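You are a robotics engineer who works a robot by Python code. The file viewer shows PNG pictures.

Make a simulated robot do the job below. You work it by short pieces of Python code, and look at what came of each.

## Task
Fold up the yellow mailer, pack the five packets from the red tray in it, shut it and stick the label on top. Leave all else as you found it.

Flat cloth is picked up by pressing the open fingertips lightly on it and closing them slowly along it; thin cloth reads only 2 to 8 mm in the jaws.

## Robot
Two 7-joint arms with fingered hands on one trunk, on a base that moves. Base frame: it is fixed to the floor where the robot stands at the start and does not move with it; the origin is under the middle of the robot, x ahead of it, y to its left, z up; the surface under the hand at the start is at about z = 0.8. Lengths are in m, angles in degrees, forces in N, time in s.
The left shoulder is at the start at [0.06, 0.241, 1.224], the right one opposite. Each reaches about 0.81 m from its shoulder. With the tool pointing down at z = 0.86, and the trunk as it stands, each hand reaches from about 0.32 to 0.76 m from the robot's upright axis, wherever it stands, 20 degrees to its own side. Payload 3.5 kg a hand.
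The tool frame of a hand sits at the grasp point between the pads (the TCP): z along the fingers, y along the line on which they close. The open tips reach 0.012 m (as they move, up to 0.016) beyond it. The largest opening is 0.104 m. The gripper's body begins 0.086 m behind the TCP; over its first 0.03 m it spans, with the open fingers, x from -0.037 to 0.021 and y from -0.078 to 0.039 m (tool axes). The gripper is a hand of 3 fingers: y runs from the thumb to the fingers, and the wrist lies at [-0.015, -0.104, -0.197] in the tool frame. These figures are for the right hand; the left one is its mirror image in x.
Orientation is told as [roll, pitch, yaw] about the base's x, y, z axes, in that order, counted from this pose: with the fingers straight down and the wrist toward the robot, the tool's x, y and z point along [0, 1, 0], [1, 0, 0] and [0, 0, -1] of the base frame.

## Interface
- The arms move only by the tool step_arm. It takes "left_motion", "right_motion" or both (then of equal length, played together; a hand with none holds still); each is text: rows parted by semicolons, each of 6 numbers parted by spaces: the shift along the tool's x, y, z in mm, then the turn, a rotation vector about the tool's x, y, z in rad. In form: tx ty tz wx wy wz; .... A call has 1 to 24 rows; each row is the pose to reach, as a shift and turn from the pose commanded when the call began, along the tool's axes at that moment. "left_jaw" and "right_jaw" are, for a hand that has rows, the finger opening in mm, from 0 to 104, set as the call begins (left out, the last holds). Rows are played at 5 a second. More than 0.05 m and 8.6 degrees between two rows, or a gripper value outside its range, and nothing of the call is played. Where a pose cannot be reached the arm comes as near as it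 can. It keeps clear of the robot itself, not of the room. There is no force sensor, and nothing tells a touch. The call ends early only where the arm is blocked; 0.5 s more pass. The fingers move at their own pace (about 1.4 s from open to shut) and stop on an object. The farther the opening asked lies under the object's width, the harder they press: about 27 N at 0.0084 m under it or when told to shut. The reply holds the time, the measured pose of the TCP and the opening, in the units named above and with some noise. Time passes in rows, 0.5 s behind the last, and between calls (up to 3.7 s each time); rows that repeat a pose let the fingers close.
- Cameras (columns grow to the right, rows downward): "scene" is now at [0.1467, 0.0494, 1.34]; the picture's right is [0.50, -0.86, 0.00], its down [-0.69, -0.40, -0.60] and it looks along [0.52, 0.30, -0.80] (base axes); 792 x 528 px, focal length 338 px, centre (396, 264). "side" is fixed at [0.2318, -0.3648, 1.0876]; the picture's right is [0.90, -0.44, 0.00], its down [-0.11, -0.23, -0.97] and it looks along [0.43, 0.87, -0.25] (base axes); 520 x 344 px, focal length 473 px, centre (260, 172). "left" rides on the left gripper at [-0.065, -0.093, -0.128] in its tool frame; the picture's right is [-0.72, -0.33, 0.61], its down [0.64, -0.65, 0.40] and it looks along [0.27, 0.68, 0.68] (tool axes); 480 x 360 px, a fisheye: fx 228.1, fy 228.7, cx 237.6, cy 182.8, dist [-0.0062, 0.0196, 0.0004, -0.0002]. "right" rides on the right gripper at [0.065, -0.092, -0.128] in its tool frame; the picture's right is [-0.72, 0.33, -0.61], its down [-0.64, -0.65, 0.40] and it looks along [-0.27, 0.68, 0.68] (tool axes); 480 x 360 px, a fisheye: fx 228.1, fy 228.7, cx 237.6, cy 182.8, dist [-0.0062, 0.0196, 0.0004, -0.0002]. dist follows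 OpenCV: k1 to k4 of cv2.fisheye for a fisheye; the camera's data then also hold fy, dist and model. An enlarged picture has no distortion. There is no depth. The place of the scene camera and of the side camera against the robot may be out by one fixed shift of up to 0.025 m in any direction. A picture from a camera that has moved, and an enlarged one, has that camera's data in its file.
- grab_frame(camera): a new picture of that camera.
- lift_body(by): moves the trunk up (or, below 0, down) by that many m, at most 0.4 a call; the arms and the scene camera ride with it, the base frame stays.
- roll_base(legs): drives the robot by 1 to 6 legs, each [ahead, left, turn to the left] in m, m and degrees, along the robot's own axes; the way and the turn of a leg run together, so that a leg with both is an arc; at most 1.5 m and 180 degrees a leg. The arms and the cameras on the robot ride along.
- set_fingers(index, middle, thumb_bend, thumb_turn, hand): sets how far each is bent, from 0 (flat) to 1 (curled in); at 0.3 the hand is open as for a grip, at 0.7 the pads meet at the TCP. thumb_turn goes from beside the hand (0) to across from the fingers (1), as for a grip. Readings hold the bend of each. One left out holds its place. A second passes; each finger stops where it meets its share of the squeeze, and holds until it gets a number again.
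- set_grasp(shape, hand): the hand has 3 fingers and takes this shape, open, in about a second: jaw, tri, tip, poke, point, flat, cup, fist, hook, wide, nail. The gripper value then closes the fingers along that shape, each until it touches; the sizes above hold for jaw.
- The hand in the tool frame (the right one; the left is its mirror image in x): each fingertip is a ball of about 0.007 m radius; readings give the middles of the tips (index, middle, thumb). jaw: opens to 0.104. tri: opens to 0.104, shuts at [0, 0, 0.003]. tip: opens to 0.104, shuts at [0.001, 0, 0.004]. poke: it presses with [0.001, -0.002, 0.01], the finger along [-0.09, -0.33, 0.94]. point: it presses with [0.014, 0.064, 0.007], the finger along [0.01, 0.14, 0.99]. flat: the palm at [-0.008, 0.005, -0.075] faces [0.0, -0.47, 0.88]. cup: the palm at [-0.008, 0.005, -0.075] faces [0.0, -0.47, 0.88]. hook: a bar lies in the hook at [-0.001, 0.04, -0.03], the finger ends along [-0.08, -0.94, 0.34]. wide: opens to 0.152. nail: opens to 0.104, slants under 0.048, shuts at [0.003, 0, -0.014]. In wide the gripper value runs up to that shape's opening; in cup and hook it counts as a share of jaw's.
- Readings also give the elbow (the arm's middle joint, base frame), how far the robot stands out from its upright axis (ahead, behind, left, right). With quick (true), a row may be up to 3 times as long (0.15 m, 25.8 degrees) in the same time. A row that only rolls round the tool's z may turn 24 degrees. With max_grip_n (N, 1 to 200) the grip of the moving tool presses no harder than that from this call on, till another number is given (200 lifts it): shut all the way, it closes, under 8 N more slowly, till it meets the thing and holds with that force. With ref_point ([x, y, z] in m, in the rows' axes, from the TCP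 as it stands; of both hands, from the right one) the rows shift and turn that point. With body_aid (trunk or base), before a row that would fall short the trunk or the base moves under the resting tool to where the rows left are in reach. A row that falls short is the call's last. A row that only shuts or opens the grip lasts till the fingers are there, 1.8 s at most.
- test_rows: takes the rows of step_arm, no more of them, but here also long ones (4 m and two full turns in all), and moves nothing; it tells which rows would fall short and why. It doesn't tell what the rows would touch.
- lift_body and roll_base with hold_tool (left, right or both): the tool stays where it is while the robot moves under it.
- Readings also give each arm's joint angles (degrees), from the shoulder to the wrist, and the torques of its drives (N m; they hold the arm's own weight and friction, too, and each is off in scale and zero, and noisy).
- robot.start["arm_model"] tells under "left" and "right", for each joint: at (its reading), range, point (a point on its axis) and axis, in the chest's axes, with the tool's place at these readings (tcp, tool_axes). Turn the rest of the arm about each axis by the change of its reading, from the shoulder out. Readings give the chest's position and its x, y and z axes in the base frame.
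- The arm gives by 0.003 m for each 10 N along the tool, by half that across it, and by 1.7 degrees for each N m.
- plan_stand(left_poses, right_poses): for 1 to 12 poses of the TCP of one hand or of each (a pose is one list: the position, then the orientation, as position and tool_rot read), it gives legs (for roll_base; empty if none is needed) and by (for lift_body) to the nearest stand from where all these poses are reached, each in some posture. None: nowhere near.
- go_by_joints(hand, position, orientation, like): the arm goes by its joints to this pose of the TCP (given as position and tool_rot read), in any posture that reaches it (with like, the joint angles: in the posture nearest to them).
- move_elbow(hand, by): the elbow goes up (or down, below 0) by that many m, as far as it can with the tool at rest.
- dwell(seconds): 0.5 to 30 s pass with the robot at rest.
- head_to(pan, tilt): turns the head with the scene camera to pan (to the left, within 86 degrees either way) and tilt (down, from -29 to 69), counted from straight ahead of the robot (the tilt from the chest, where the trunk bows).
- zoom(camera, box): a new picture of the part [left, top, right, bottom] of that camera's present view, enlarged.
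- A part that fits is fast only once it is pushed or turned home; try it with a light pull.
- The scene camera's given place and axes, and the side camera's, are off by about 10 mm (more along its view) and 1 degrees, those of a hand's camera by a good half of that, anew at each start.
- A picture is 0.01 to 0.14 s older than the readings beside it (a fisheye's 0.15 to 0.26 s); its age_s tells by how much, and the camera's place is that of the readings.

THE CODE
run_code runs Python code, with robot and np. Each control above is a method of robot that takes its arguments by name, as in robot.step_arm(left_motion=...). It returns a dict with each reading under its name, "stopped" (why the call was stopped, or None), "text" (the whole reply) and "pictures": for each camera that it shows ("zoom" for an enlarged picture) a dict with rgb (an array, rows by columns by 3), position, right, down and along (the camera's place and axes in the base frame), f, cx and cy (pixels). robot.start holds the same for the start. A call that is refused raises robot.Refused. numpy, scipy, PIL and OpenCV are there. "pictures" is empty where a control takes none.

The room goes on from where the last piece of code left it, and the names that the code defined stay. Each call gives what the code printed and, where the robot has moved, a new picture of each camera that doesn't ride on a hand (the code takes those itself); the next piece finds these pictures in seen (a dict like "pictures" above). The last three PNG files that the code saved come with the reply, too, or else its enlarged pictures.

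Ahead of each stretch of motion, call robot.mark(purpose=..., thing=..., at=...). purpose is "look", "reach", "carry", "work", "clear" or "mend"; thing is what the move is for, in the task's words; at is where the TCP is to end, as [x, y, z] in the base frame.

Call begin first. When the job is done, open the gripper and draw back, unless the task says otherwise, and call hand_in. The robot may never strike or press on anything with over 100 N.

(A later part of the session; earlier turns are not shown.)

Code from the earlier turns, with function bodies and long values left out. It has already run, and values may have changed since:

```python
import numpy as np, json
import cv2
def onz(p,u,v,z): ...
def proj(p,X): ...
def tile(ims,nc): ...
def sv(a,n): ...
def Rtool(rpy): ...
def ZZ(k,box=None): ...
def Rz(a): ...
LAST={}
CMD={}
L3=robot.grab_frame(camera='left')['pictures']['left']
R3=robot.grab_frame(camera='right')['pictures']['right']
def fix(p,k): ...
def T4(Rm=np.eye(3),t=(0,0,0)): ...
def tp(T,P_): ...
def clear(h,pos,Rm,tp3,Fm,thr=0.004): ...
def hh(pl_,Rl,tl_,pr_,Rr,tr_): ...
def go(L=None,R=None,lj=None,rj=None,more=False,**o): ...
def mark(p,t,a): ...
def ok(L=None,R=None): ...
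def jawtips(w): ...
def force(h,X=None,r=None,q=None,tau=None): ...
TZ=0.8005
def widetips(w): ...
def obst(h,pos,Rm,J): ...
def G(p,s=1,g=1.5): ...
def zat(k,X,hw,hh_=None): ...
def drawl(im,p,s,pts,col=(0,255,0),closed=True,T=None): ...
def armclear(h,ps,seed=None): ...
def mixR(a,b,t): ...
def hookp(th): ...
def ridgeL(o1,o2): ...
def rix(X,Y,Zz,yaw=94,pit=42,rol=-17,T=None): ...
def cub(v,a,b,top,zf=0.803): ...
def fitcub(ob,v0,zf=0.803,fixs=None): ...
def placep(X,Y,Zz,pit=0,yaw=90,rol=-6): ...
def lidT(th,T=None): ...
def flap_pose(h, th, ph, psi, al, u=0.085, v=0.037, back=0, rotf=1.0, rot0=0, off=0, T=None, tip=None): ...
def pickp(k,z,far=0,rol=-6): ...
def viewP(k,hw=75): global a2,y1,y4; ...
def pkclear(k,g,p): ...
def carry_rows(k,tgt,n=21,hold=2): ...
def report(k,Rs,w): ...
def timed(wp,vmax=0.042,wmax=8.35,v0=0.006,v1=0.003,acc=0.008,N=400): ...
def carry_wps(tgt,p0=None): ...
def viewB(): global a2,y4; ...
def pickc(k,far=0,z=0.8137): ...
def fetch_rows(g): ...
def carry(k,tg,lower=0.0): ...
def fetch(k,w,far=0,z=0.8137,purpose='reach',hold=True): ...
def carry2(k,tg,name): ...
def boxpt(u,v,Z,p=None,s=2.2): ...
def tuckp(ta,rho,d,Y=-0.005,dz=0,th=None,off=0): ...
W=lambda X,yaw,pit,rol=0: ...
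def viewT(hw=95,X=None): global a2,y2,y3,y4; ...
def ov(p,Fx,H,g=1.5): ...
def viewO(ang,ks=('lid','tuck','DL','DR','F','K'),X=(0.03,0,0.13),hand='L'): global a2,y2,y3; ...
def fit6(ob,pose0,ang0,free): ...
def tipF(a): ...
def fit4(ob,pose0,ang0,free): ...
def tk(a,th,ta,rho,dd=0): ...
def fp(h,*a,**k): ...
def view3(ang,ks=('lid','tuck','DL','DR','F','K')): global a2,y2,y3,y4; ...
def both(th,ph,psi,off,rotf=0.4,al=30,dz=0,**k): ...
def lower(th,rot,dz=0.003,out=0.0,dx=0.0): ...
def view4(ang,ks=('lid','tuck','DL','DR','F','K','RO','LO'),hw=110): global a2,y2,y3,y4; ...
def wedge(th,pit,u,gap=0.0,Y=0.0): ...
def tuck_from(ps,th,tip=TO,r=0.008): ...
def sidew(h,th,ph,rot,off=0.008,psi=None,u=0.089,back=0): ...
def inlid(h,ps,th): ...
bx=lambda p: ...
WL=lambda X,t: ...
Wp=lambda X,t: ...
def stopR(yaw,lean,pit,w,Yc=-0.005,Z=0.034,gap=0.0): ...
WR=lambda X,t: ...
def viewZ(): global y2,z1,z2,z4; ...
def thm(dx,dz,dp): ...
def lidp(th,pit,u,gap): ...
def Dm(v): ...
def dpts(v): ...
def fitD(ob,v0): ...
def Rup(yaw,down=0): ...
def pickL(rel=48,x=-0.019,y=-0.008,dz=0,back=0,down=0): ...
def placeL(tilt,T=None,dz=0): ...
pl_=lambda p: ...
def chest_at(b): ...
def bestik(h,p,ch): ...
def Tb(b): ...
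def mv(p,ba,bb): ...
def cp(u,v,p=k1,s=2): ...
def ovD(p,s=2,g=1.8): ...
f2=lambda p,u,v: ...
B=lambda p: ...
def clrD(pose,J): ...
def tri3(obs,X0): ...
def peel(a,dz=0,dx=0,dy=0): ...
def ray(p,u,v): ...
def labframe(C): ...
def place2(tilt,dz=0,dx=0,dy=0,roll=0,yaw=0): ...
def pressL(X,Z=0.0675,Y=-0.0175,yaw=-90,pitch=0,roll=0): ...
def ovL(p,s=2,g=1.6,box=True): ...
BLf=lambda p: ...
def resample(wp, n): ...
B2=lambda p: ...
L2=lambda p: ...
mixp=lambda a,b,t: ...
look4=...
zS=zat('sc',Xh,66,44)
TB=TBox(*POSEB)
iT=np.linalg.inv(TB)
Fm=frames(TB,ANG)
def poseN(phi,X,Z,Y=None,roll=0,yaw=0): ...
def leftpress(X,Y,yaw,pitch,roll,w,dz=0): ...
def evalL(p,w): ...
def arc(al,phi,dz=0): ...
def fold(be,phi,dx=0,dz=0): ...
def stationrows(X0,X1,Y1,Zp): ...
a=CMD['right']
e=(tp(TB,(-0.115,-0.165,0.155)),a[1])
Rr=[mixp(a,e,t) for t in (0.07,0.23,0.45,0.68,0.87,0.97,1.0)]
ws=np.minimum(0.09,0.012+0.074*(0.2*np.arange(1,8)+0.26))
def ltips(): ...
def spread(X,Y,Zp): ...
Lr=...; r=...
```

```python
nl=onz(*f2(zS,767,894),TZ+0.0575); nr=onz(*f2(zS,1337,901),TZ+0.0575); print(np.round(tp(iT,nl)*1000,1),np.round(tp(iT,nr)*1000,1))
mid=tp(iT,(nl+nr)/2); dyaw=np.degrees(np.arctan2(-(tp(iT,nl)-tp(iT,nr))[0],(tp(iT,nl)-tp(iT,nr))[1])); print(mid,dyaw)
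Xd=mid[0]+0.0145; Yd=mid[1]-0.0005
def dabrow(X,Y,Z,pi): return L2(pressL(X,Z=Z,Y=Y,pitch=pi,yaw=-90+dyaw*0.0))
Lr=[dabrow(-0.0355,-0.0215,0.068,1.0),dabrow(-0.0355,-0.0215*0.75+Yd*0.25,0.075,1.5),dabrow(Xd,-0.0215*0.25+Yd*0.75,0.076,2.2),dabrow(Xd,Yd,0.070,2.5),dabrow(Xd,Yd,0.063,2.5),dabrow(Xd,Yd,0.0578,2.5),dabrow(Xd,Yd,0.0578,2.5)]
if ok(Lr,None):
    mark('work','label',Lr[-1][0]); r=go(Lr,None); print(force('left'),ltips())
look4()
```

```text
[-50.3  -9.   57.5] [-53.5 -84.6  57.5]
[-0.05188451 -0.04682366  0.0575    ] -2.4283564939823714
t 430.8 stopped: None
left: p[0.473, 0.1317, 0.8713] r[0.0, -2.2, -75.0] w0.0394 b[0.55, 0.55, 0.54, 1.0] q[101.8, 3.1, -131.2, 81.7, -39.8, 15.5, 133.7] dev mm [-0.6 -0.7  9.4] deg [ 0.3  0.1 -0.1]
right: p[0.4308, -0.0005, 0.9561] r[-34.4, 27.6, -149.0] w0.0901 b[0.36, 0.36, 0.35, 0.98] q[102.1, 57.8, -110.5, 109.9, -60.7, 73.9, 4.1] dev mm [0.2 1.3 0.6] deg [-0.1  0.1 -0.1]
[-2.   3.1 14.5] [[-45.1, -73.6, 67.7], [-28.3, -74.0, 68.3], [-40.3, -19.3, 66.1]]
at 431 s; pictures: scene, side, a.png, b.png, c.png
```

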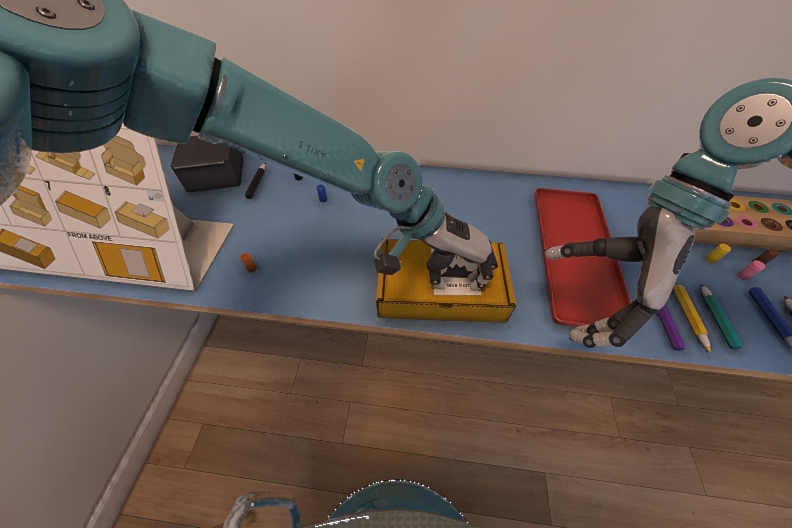

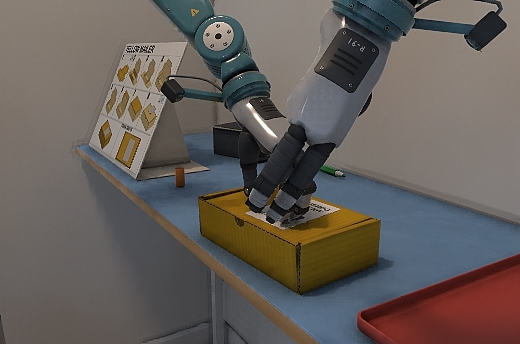

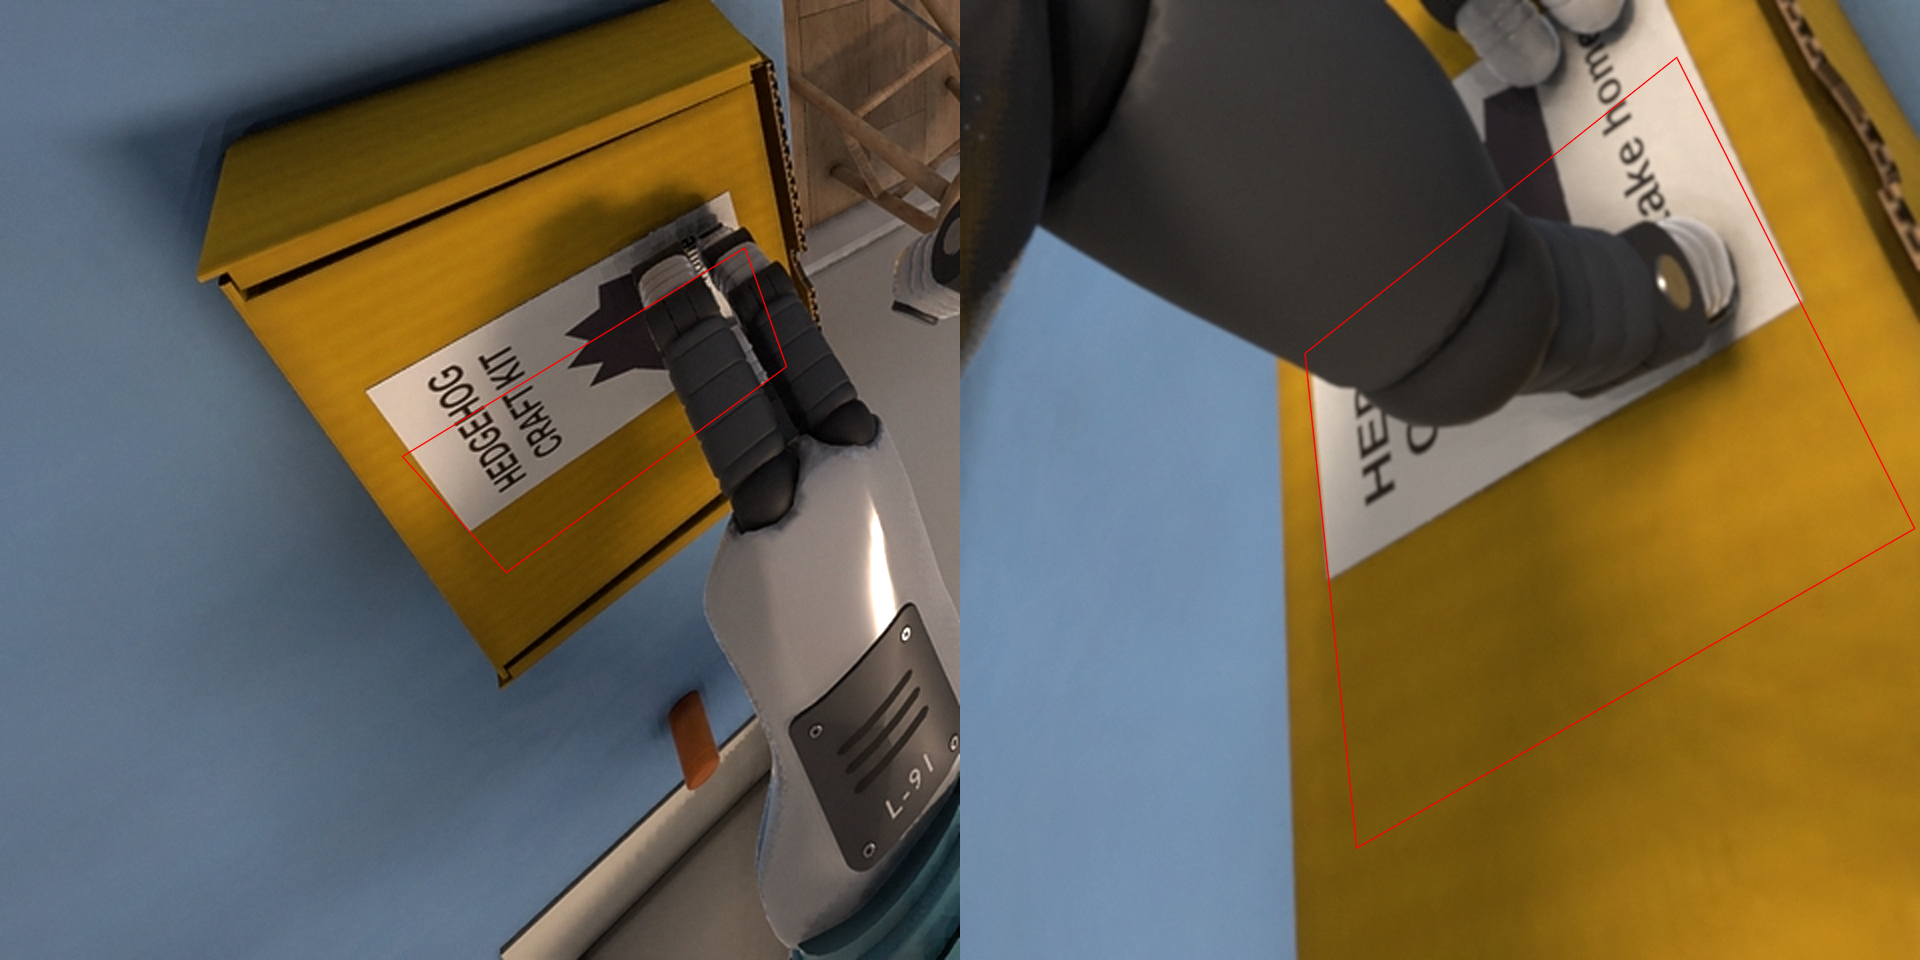

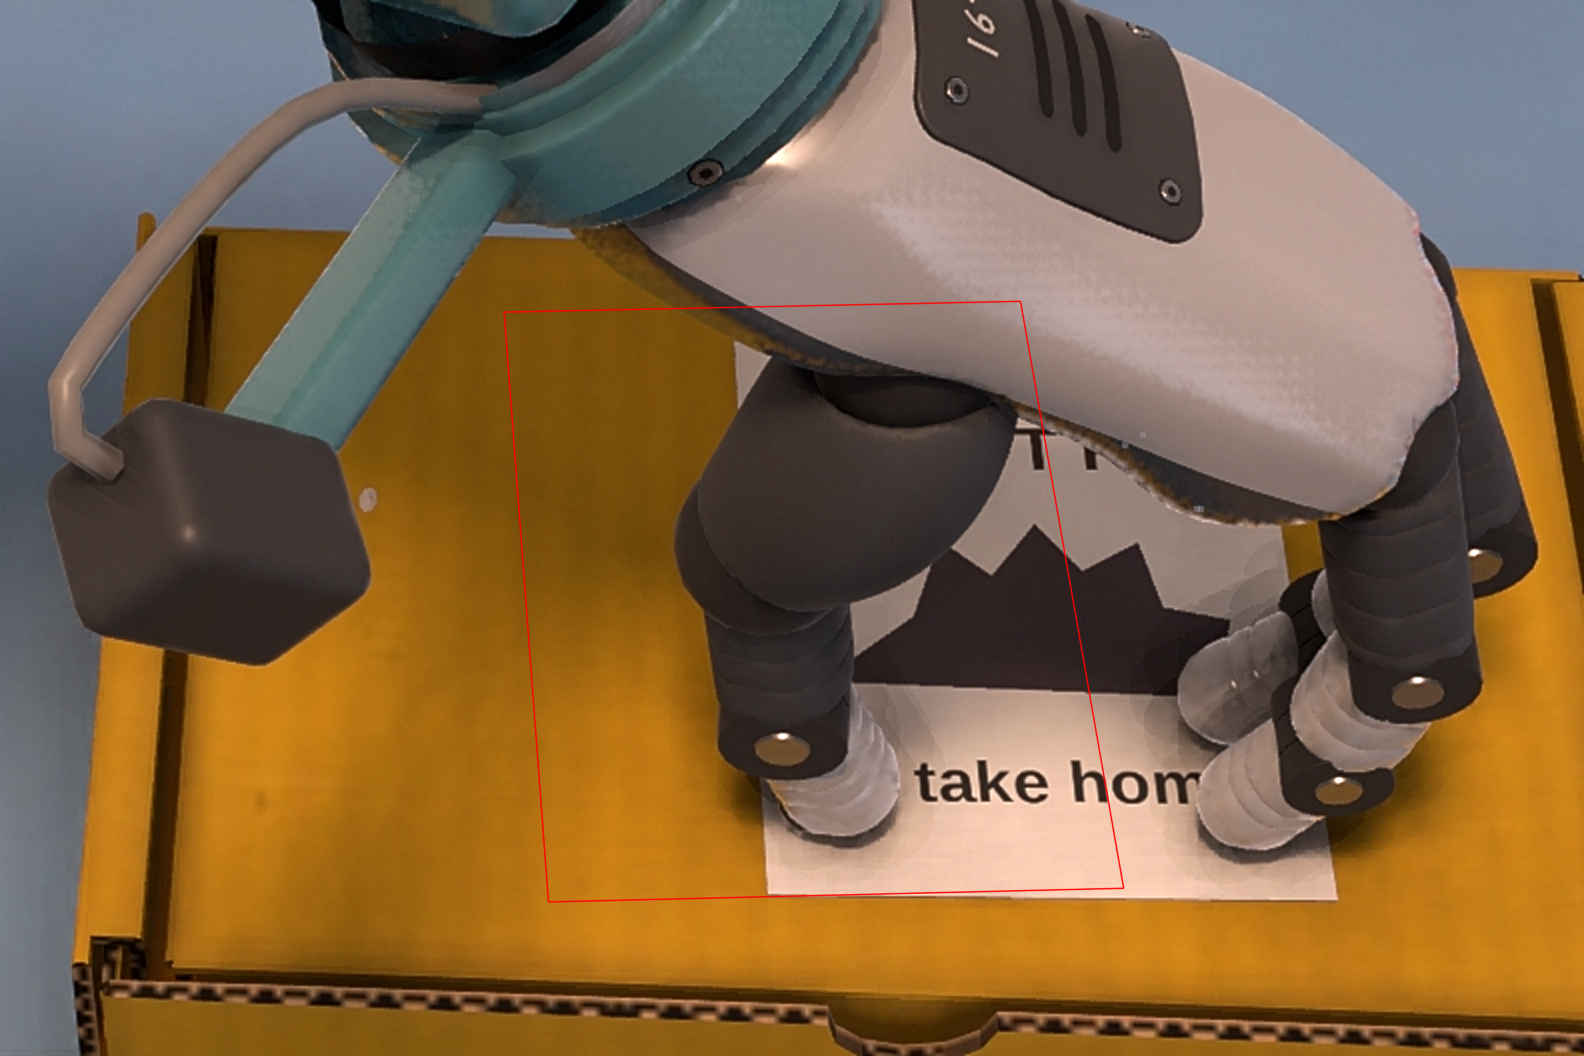

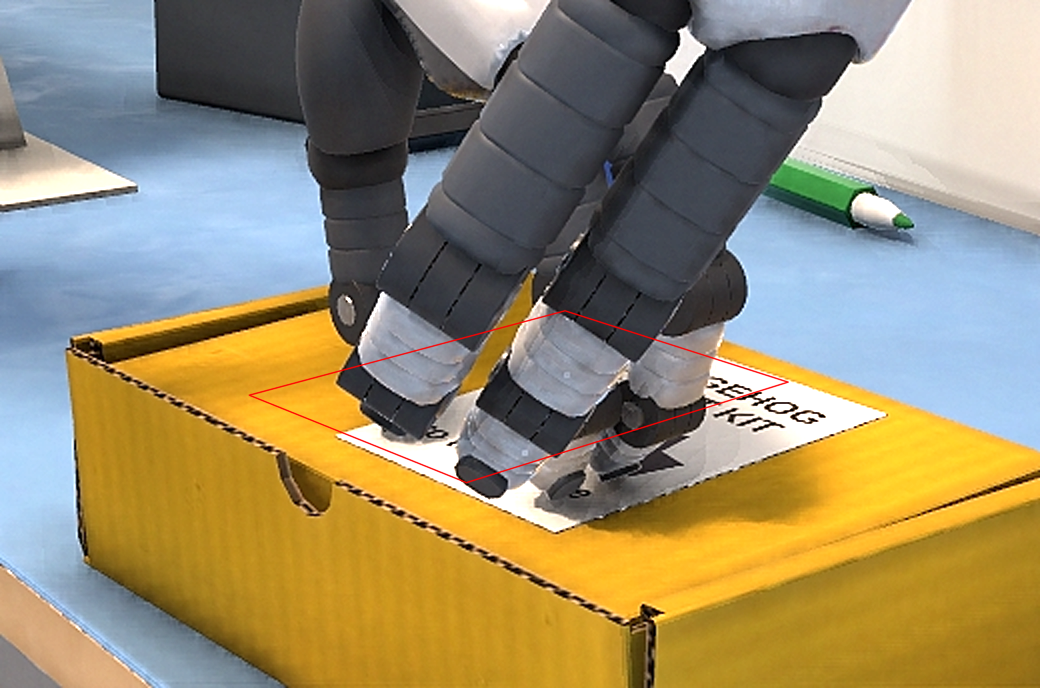

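```python
Lr=[dabrow(Xd,Yd,0.0582,0.8),dabrow(Xd,Yd,0.0586,-1.0),dabrow(Xd,Yd,0.0586,-1.2),dabrow(Xd,Yd,0.0586,-1.2),dabrow(Xd,Yd,0.066,-1.0),dabrow(Xd,Yd,0.078,-0.5),dabrow(Xd,Yd+0.003,0.092,0)]
if ok(Lr,None):
    mark('work','label',Lr[-1][0]); r=go(Lr,None); print(force('left'),ltips())
    a=CMD['left']; e=pressL(-0.075,Z=0.175,Y=0.165,yaw=-78)
    Lr=timed([a,(a[0]*0.6+e[0]*0.4+[0,0,0.025],mixR(a[1],e[1],0.35)),e],acc=0.009)
    print(len(Lr),e[0],[min(obst('left',p[0],p[1],widetips(0.09)).values()) for p in Lr],armclear('left',e)[0])
    if not r['stopped'] and ok(Lr,None) and min(min(obst('left',p[0],p[1],widetips(0.09)).values()) for p in Lr)>40 and armclear('left',e)[0]>40:
        mark('clear','yellow mailer',e[0]); r=go(Lr,None,lj=90,more=True)
Xc=tp(TB,(0,-0.027,0.04))
zS=zat('sc',Xc,85,57); zD=zat('sd',Xc,120,80); zR=zat('R',Xc,85); zL=zat('L',Xc,85)
sv(tile([G(zR,2,1.6),G(zL,2,1.3)],2),'a.png'); sv(G(zS,2,1.3),'b.png'); sv(G(zD,3,1.8),'c.png')
```

```text
t 432.7 stopped: None
left: p[0.4711, 0.1349, 0.8975] r[-0.1, 0.3, -74.8] w0.0381 b[0.55, 0.55, 0.55, 1.0] q[107.2, 2.8, -131.5, 84.7, -42.0, 17.6, 140.0] dev mm [-1.7 -0.3  1.4] deg [0.3 0.2 0.1]
right: p[0.4313, -0.0004, 0.9561] r[-34.4, 27.6, -149.1] w0.0901 b[0.36, 0.36, 0.35, 0.98] q[102.2, 57.8, -110.5, 110.0, -60.7, 73.9, 4.1] dev mm [0.7 1.4 0.6] deg [-0.1  0.1 -0.2]
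[ 0.1  0.1 -0.1] [[-46.1, -69.8, 92.8], [-30.3, -70.2, 92.3], [-40.5, -16.7, 94.5]]
11 [0.3823454 0.3267419 0.9791   ] [312, 305, 294, 280, 260, 243, 230, 221, 215, 212, 210] 214
t 435.1 stopped: None
left: p[0.3817, 0.3276, 0.9809] r[0.0, 0.1, -63.1] w0.0894 b[0.36, 0.36, 0.36, 0.98] q[133.8, 40.0, -147.2, 123.0, -57.4, 15.0, 151.2] dev mm [-0.6  0.9  1.8] deg [ 0.1  0.  -0.2]
   tips(tool) [[-0.0054, 0.0521, 0.0034], [0.011, 0.0516, 0.0044], [-0.0004, -0.0534, 0.0026]] tau [10.0, -2.0, 4.7, -0.6, 0.24, -0.38, -0.02] elbow [0.1971, 0.5886, 1.3495]
right: p[0.4311, -0.0004, 0.9557] r[-34.5, 27.5, -149.1] w0.0901 b[0.36, 0.36, 0.35, 0.98] q[102.1, 57.8, -110.5, 109.9, -60.7, 73.9, 4.1] dev mm [0.5 1.4 0.2] deg [-0.1  0.2 -0.2]
   tips(tool) [[0.0055, 0.0518, 0.0039], [-0.0113, 0.0518, 0.0041], [-0.0003, -0.0529, 0.0032]] tau [12.74, -0.15, 5.0, 0.76, 0.32, 0.05, 0.2] elbow [0.3466, -0.3053, 1.2329]
at 435 s; pictures: scene, side, a.png, b.png, c.png
```

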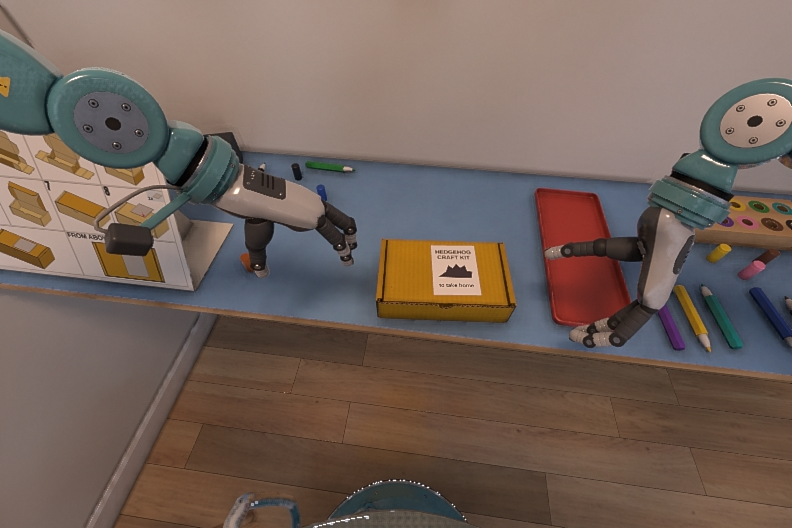

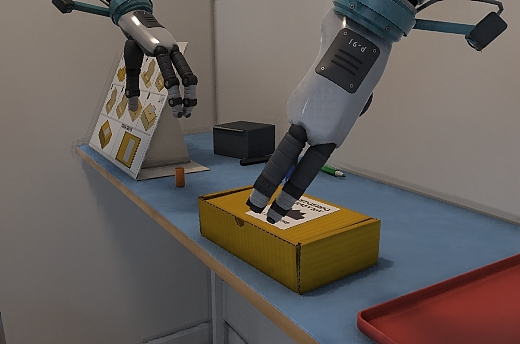

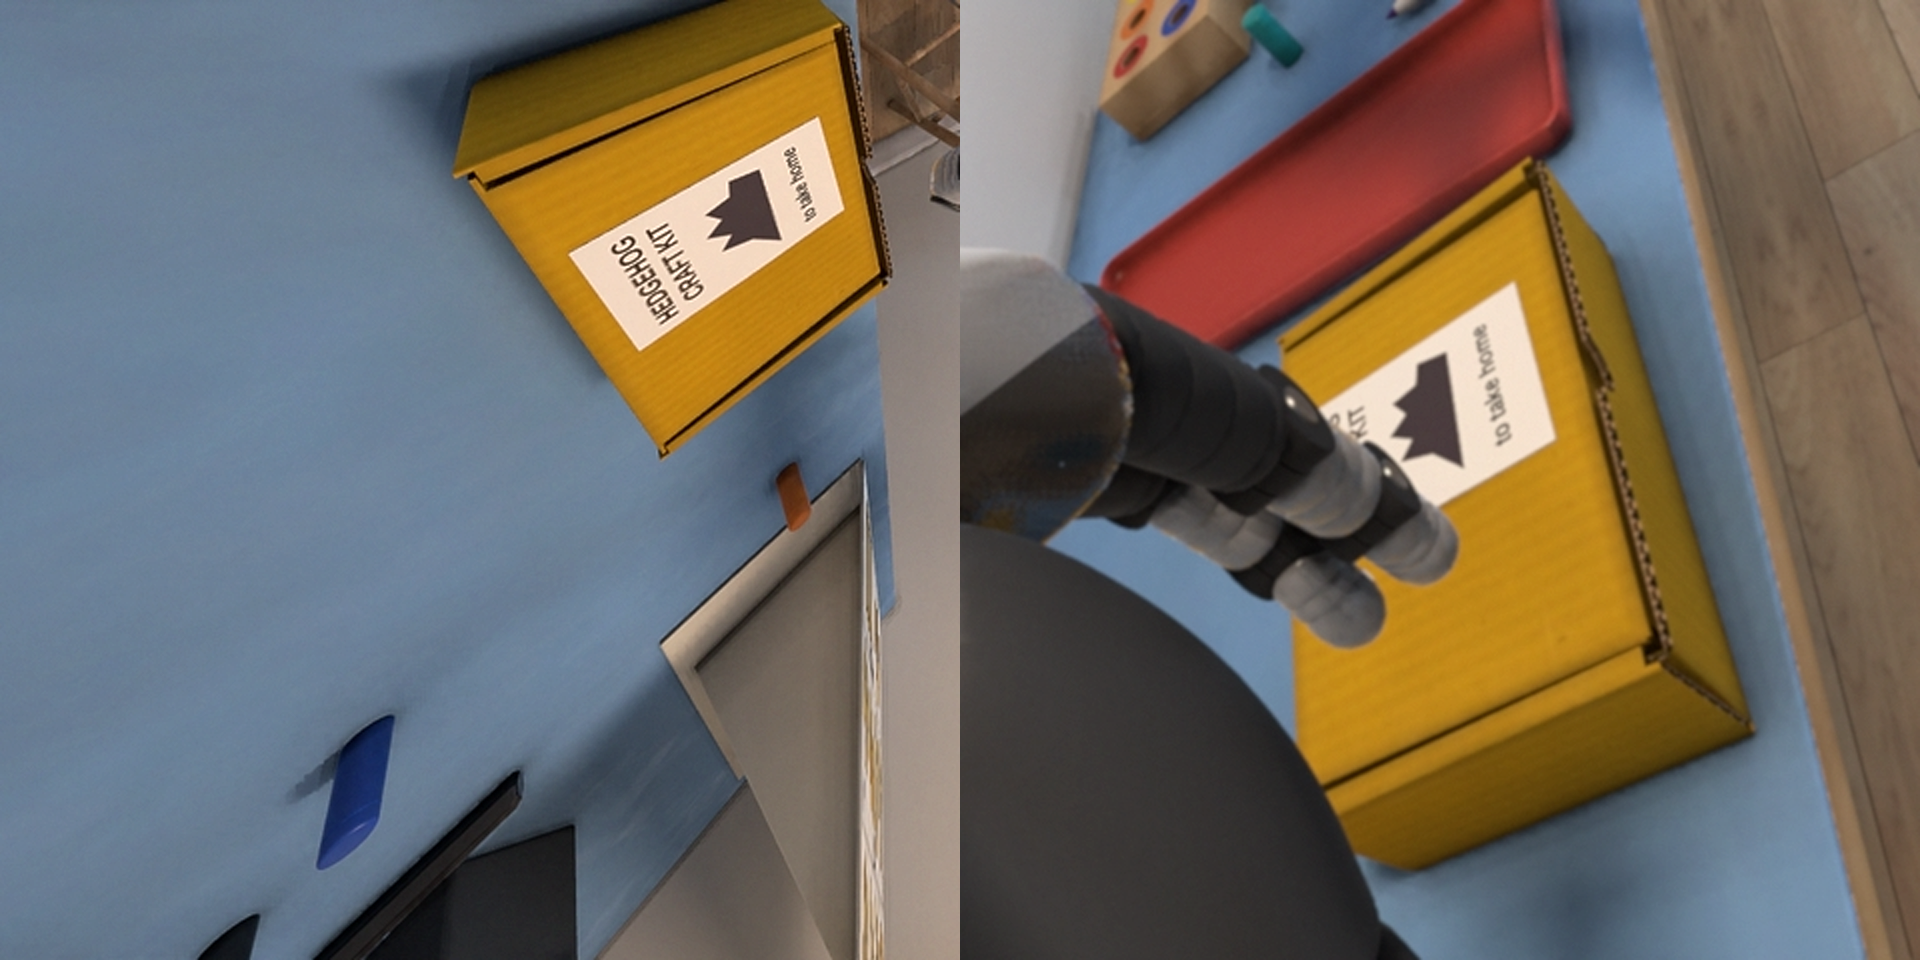

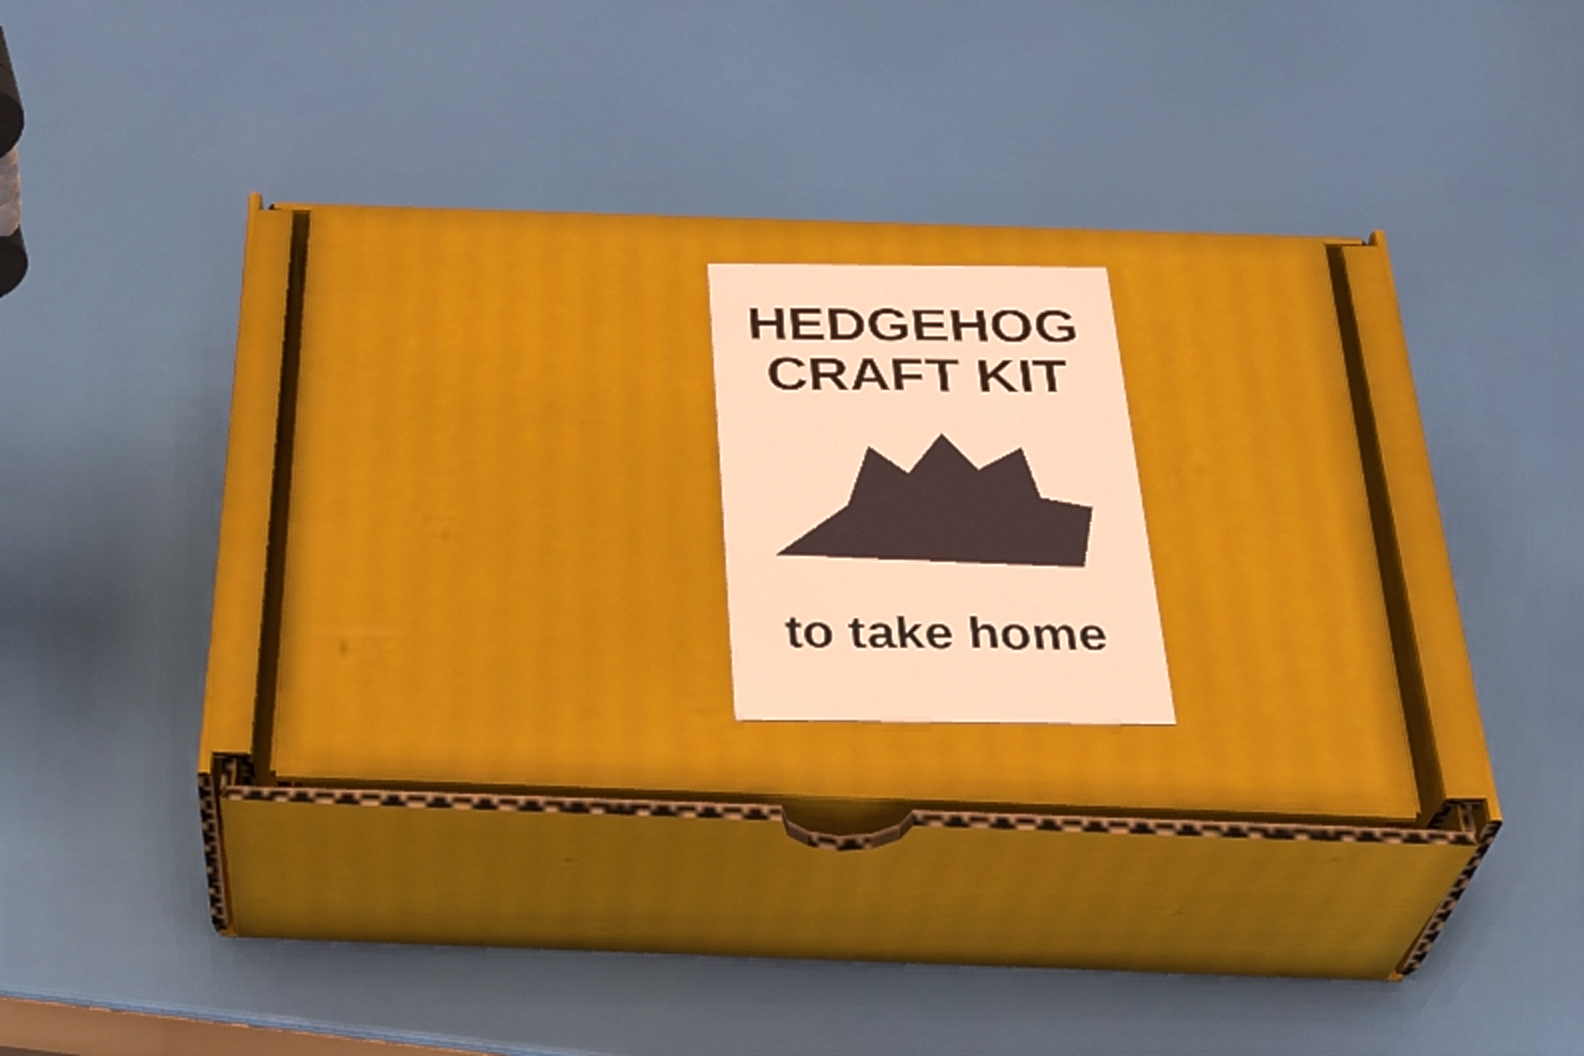

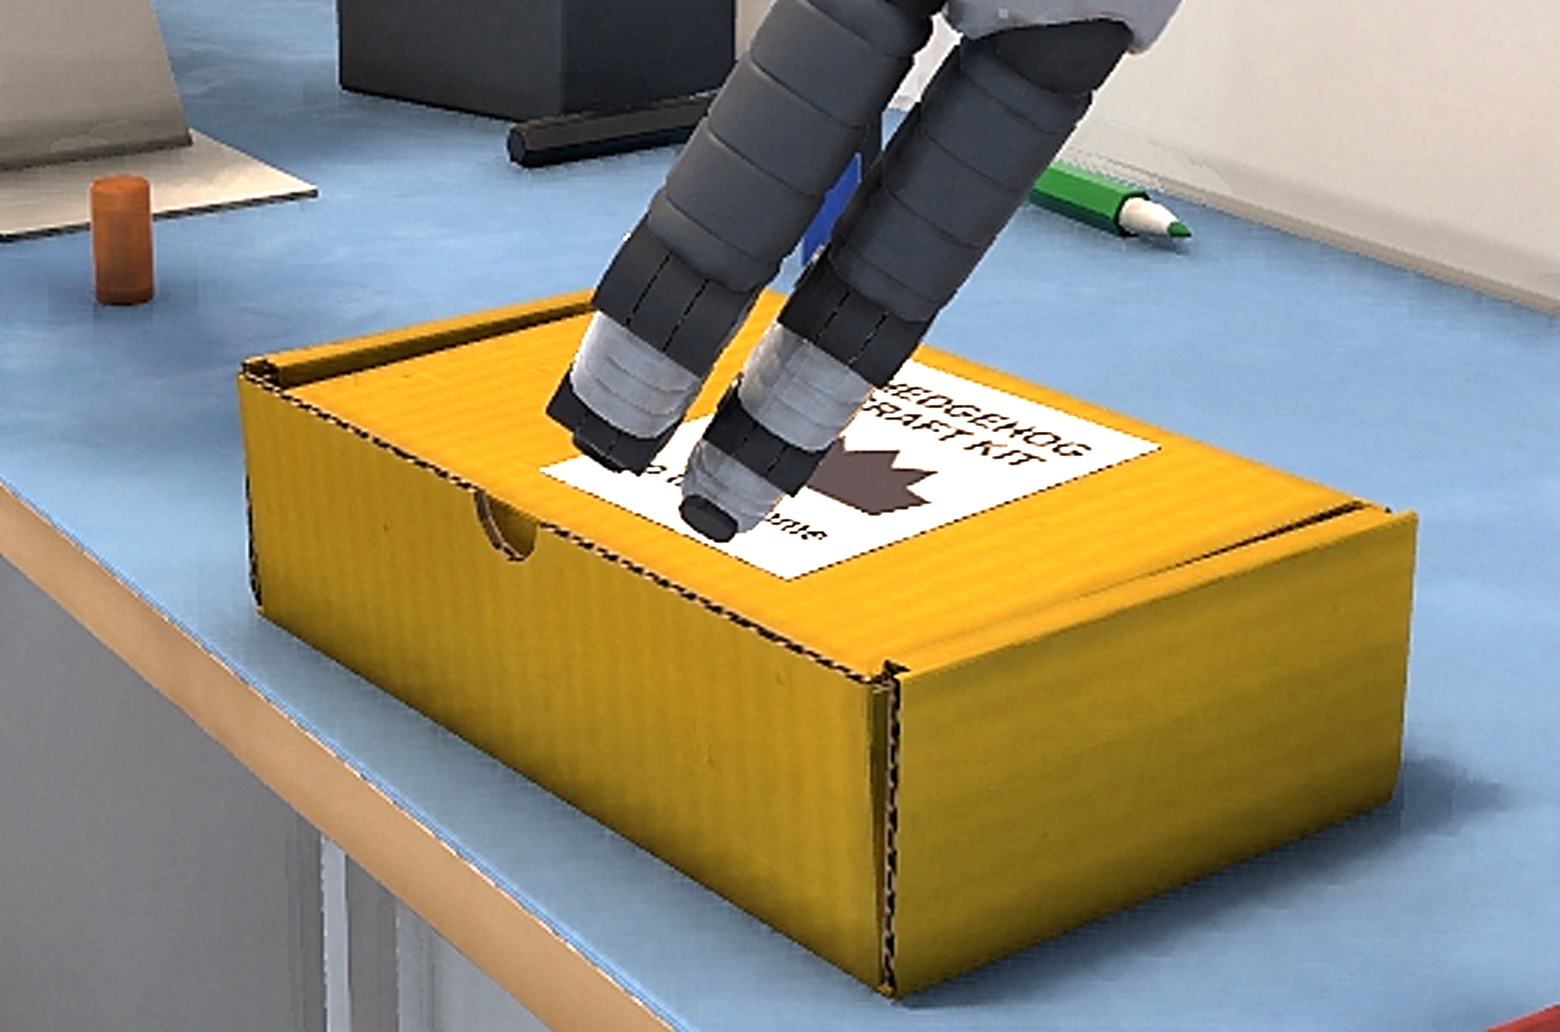

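```python
s0=robot.start['pictures']; print(list(s0))
pD=ZZ('sd'); pS=ZZ('sc'); pR=ZZ('R'); pL=ZZ('L')
g_=lambda a,s,g:np.clip(cv2.resize(a,None,fx=s,fy=s,interpolation=cv2.INTER_CUBIC)*g,0,255).astype('uint8')
sv(tile([g_(s0['side']['rgb'],1.8,1.7),g_(pD['rgb'],1.8,1.7)],2),'a.png')
sv(tile([g_(pR['rgb'],2,1.6),g_(pL['rgb'],2,1.4)],2),'b.png')
sv(tile([g_(L3['rgb'],2,1.6),g_(R3['rgb'],2,1.6)],2),'c.png')
cs=[onz(*f2(zS,u,v),TZ+z) for (u,v),z in(((709,264),0.0603),((1106,268),0.0603),((1176,724),0.0565),((735,720),0.0565))]
bk=[onz(*f2(zS,u,v),TZ+z) for (u,v),z in(((255,196),0.061),((1378,233),0.061),((1492,822),0.059),((205,774),0.059))]
cb=np.mean(bk,0); yb=(bk[0]-bk[1])+(bk[3]-bk[2]); yaw=np.degrees(np.arctan2(-yb[0],yb[1])); yl=(cs[0]-cs[1])+(cs[3]-cs[2])
print('box',np.round(cb,4),round(yaw,1),'label centre in box mm',np.round(Rz(-yaw)@(np.mean(cs,0)-cb)*1000,1),'skew',round(np.degrees(np.arctan2(-yl[0],yl[1]))-yaw,1))
```

```text
['scene', 'right', 'left', 'side']
box [0.5034 0.1575 0.8605] 11.0 label centre in box mm [  2.9 -18.7  -1.6] skew 1.8
at 435 s; pictures: a.png, b.png, c.png
```

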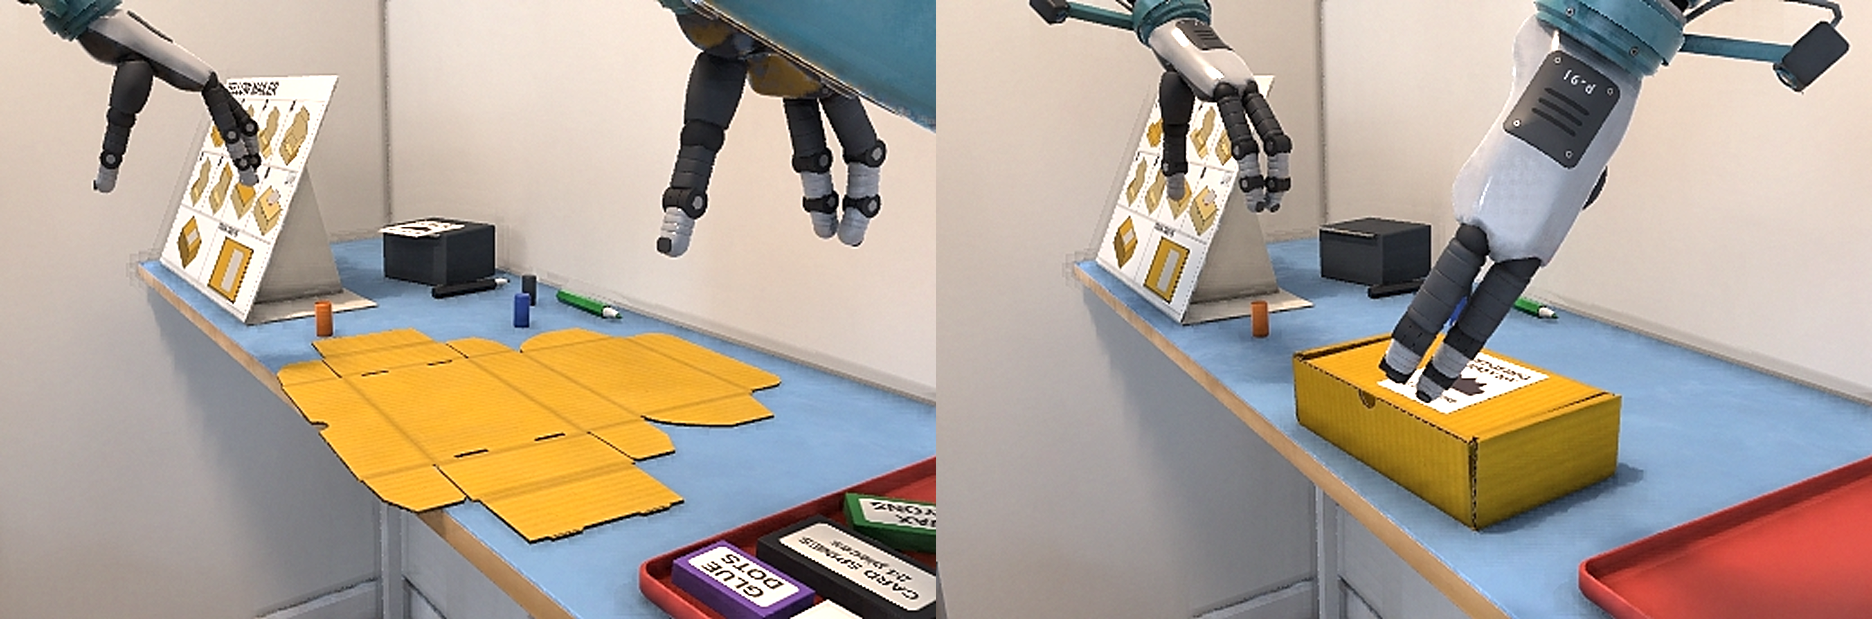

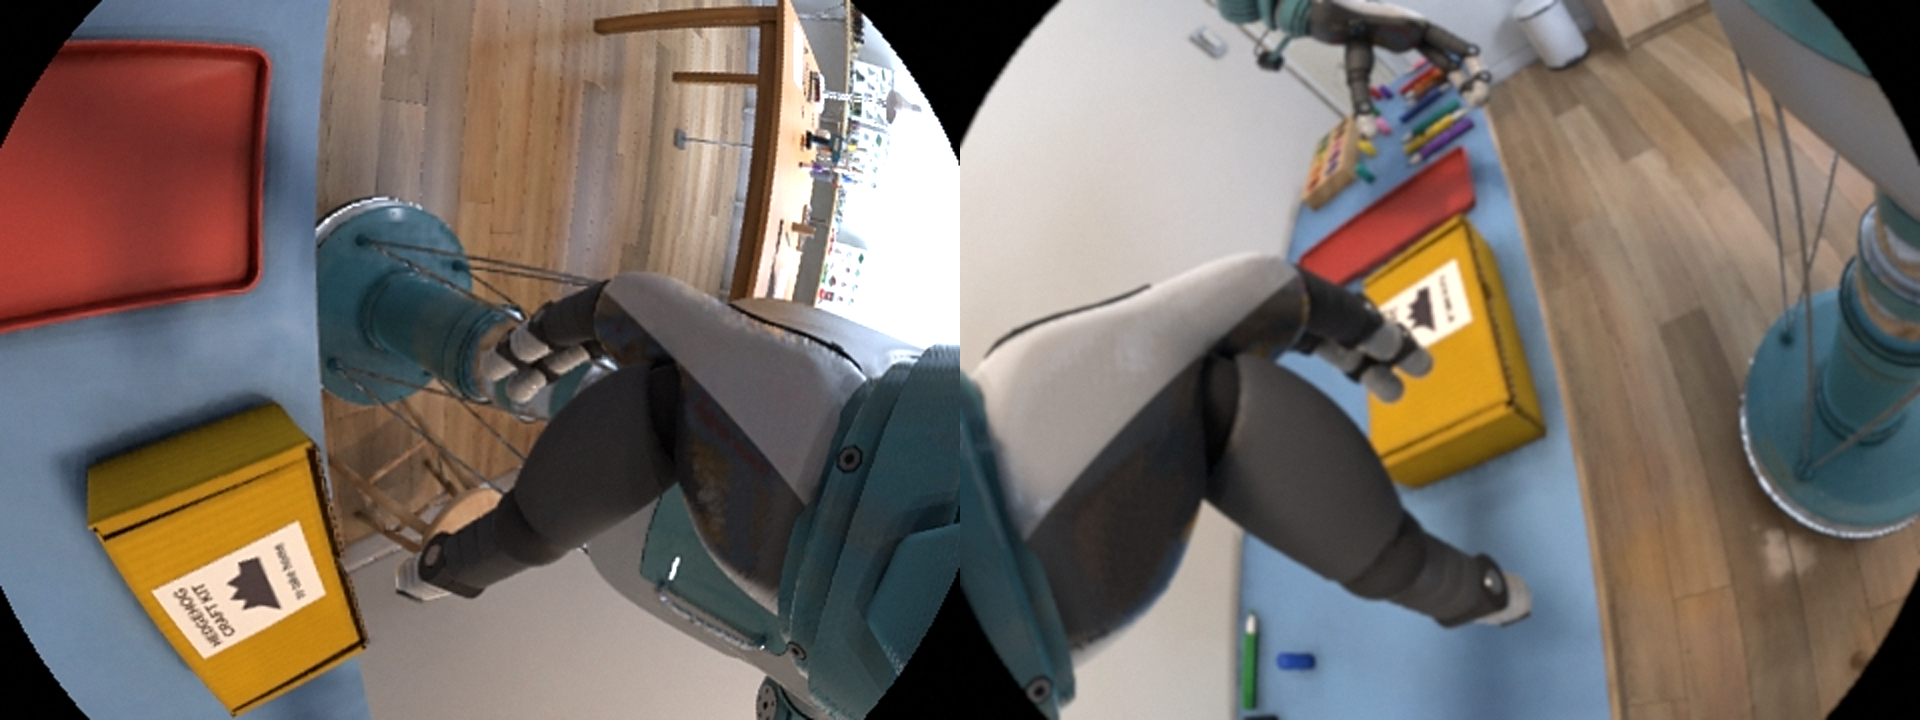

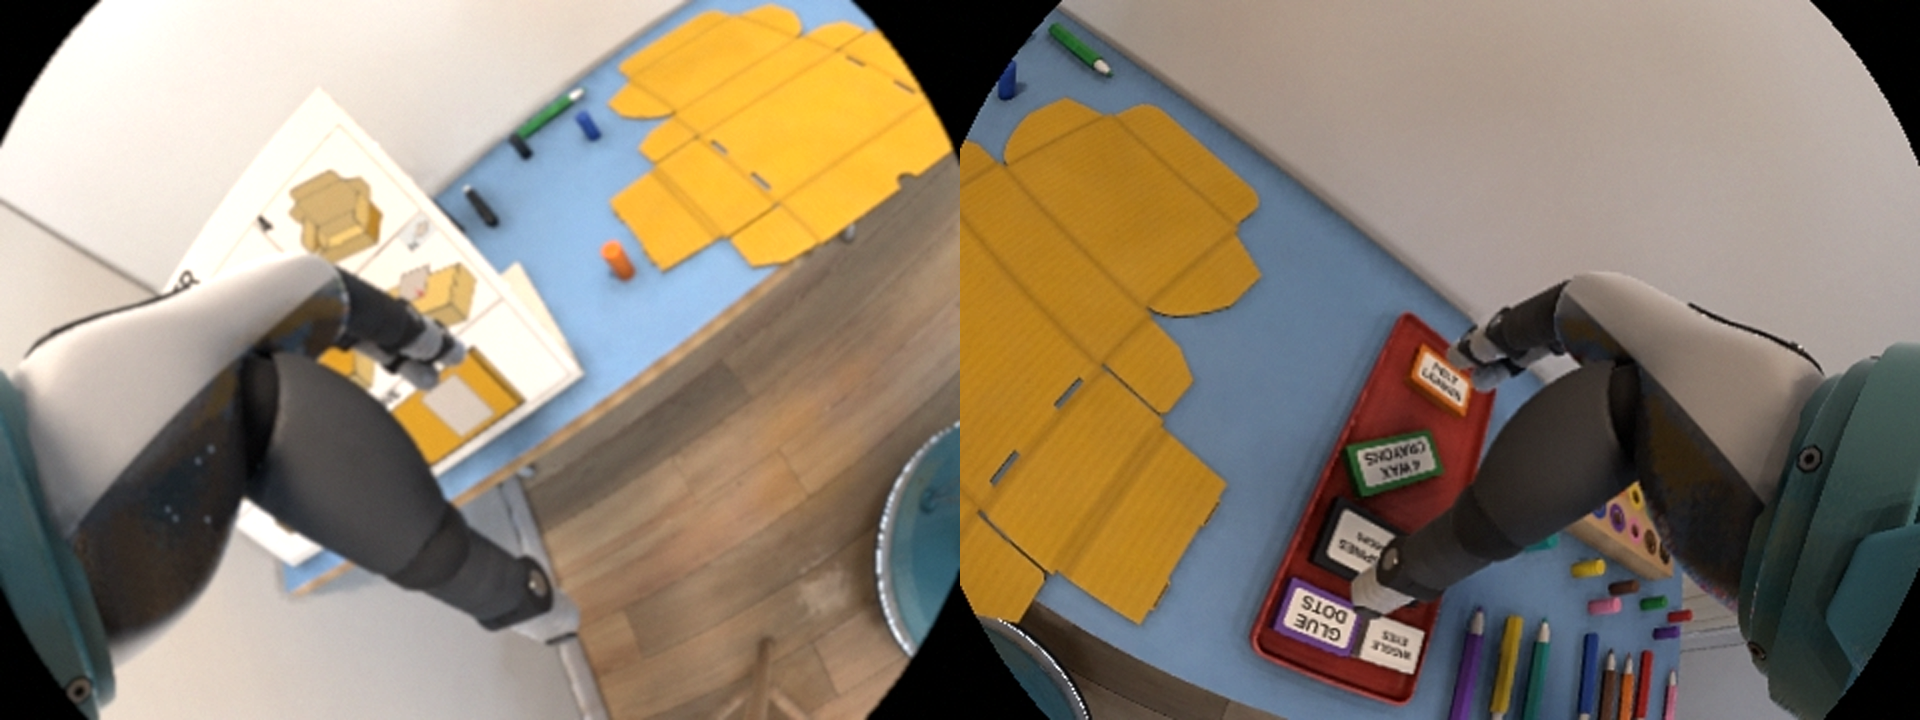

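```python
F_old=onz(fix(L3,'L'),765/2,642/2,0.0); print('old foot',np.round(F_old,3))
for k,p in(('L',pL),('R',pR),('sc',pS)): print(k,np.round(proj(p,F_old),1))
z1=ZZ('L',[410,290,480,360]); z2=ZZ('R',[150,190,270,310])
ims=[]
for z in (z1,z2):
    im=G(z,2,2.0); u,v=(proj(z,F_old)+.5)*2-.5; cv2.circle(im,(int(u),int(v)),8,(0,255,0),1)
    drawl(im,z,2,np.array([F_old+0.05*np.array([np.cos(t),np.sin(t),0]) for t in np.linspace(0,6.28,30)]),(0,255,0),True,np.eye(4)); ims.append(im)
sv(tile(ims,2),'a.png')
```

```text
old foot [0.065 0.6   0.   ]
L [445.9 328.4]
R [159.6 225.7]
sc [251.2 514.8]
at 435 s; pictures: a.png
```

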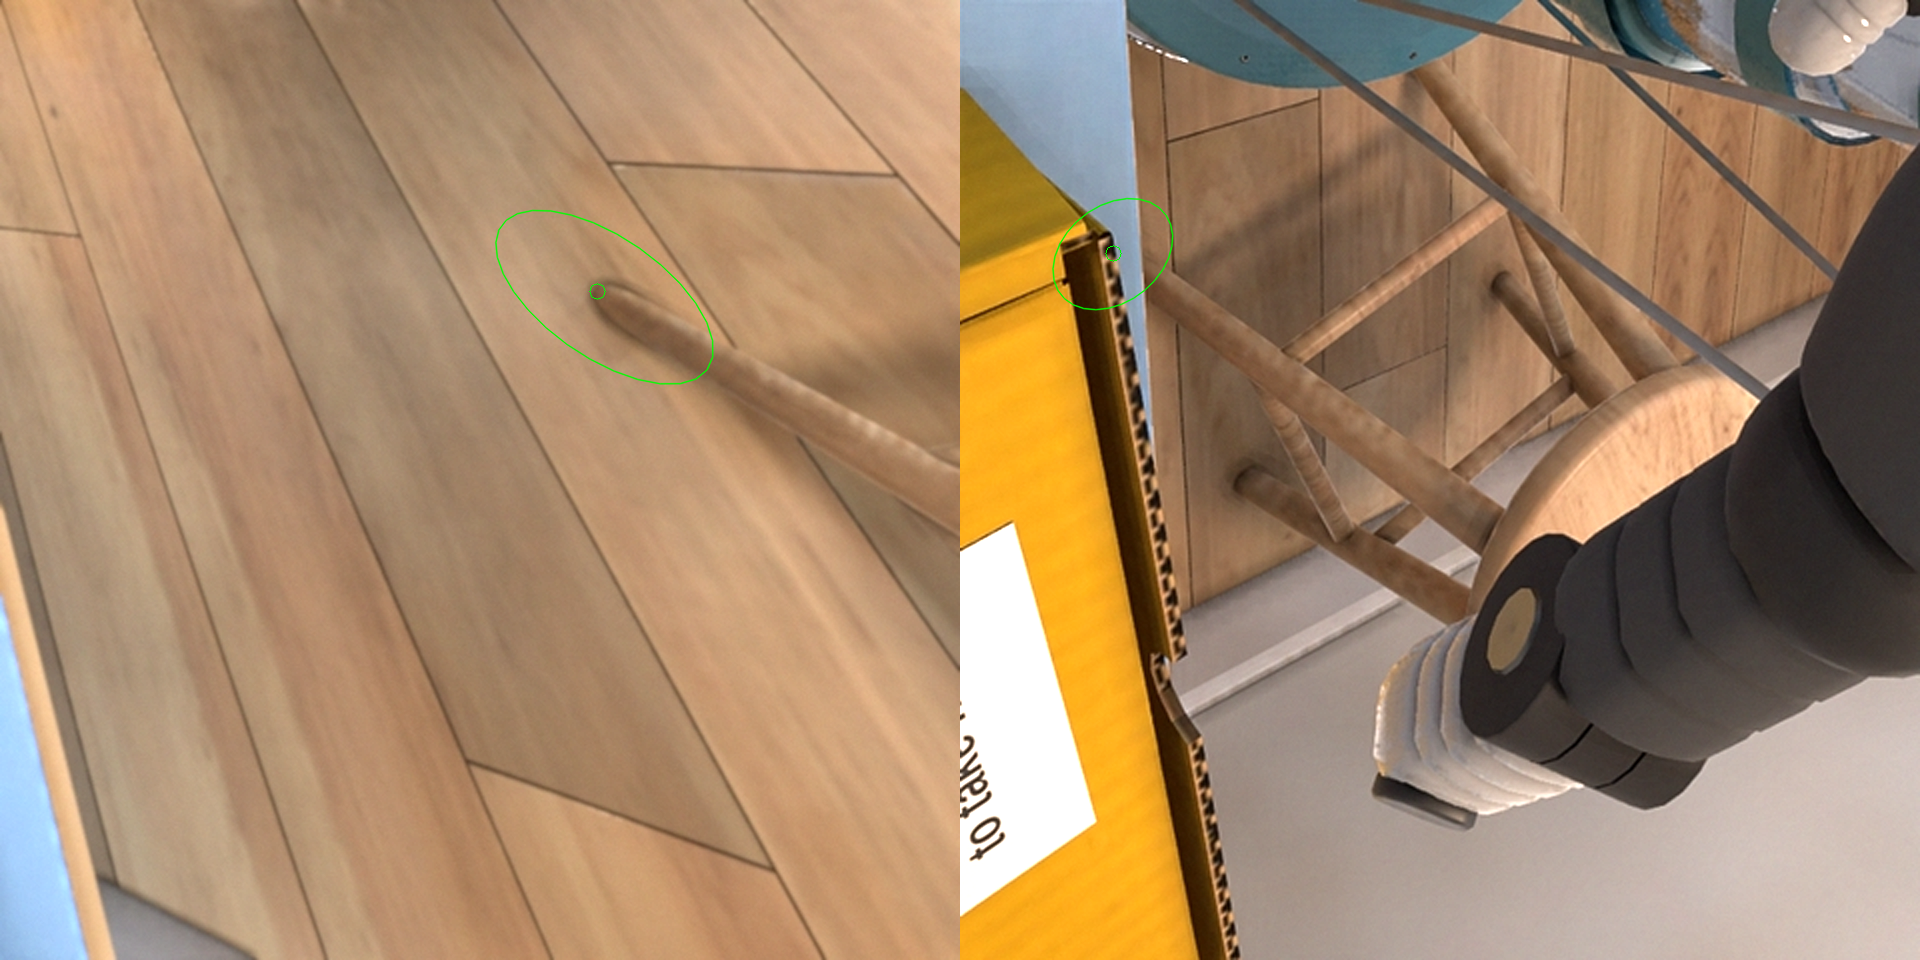

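Request:
hand_in()

```text
Handed in.
```

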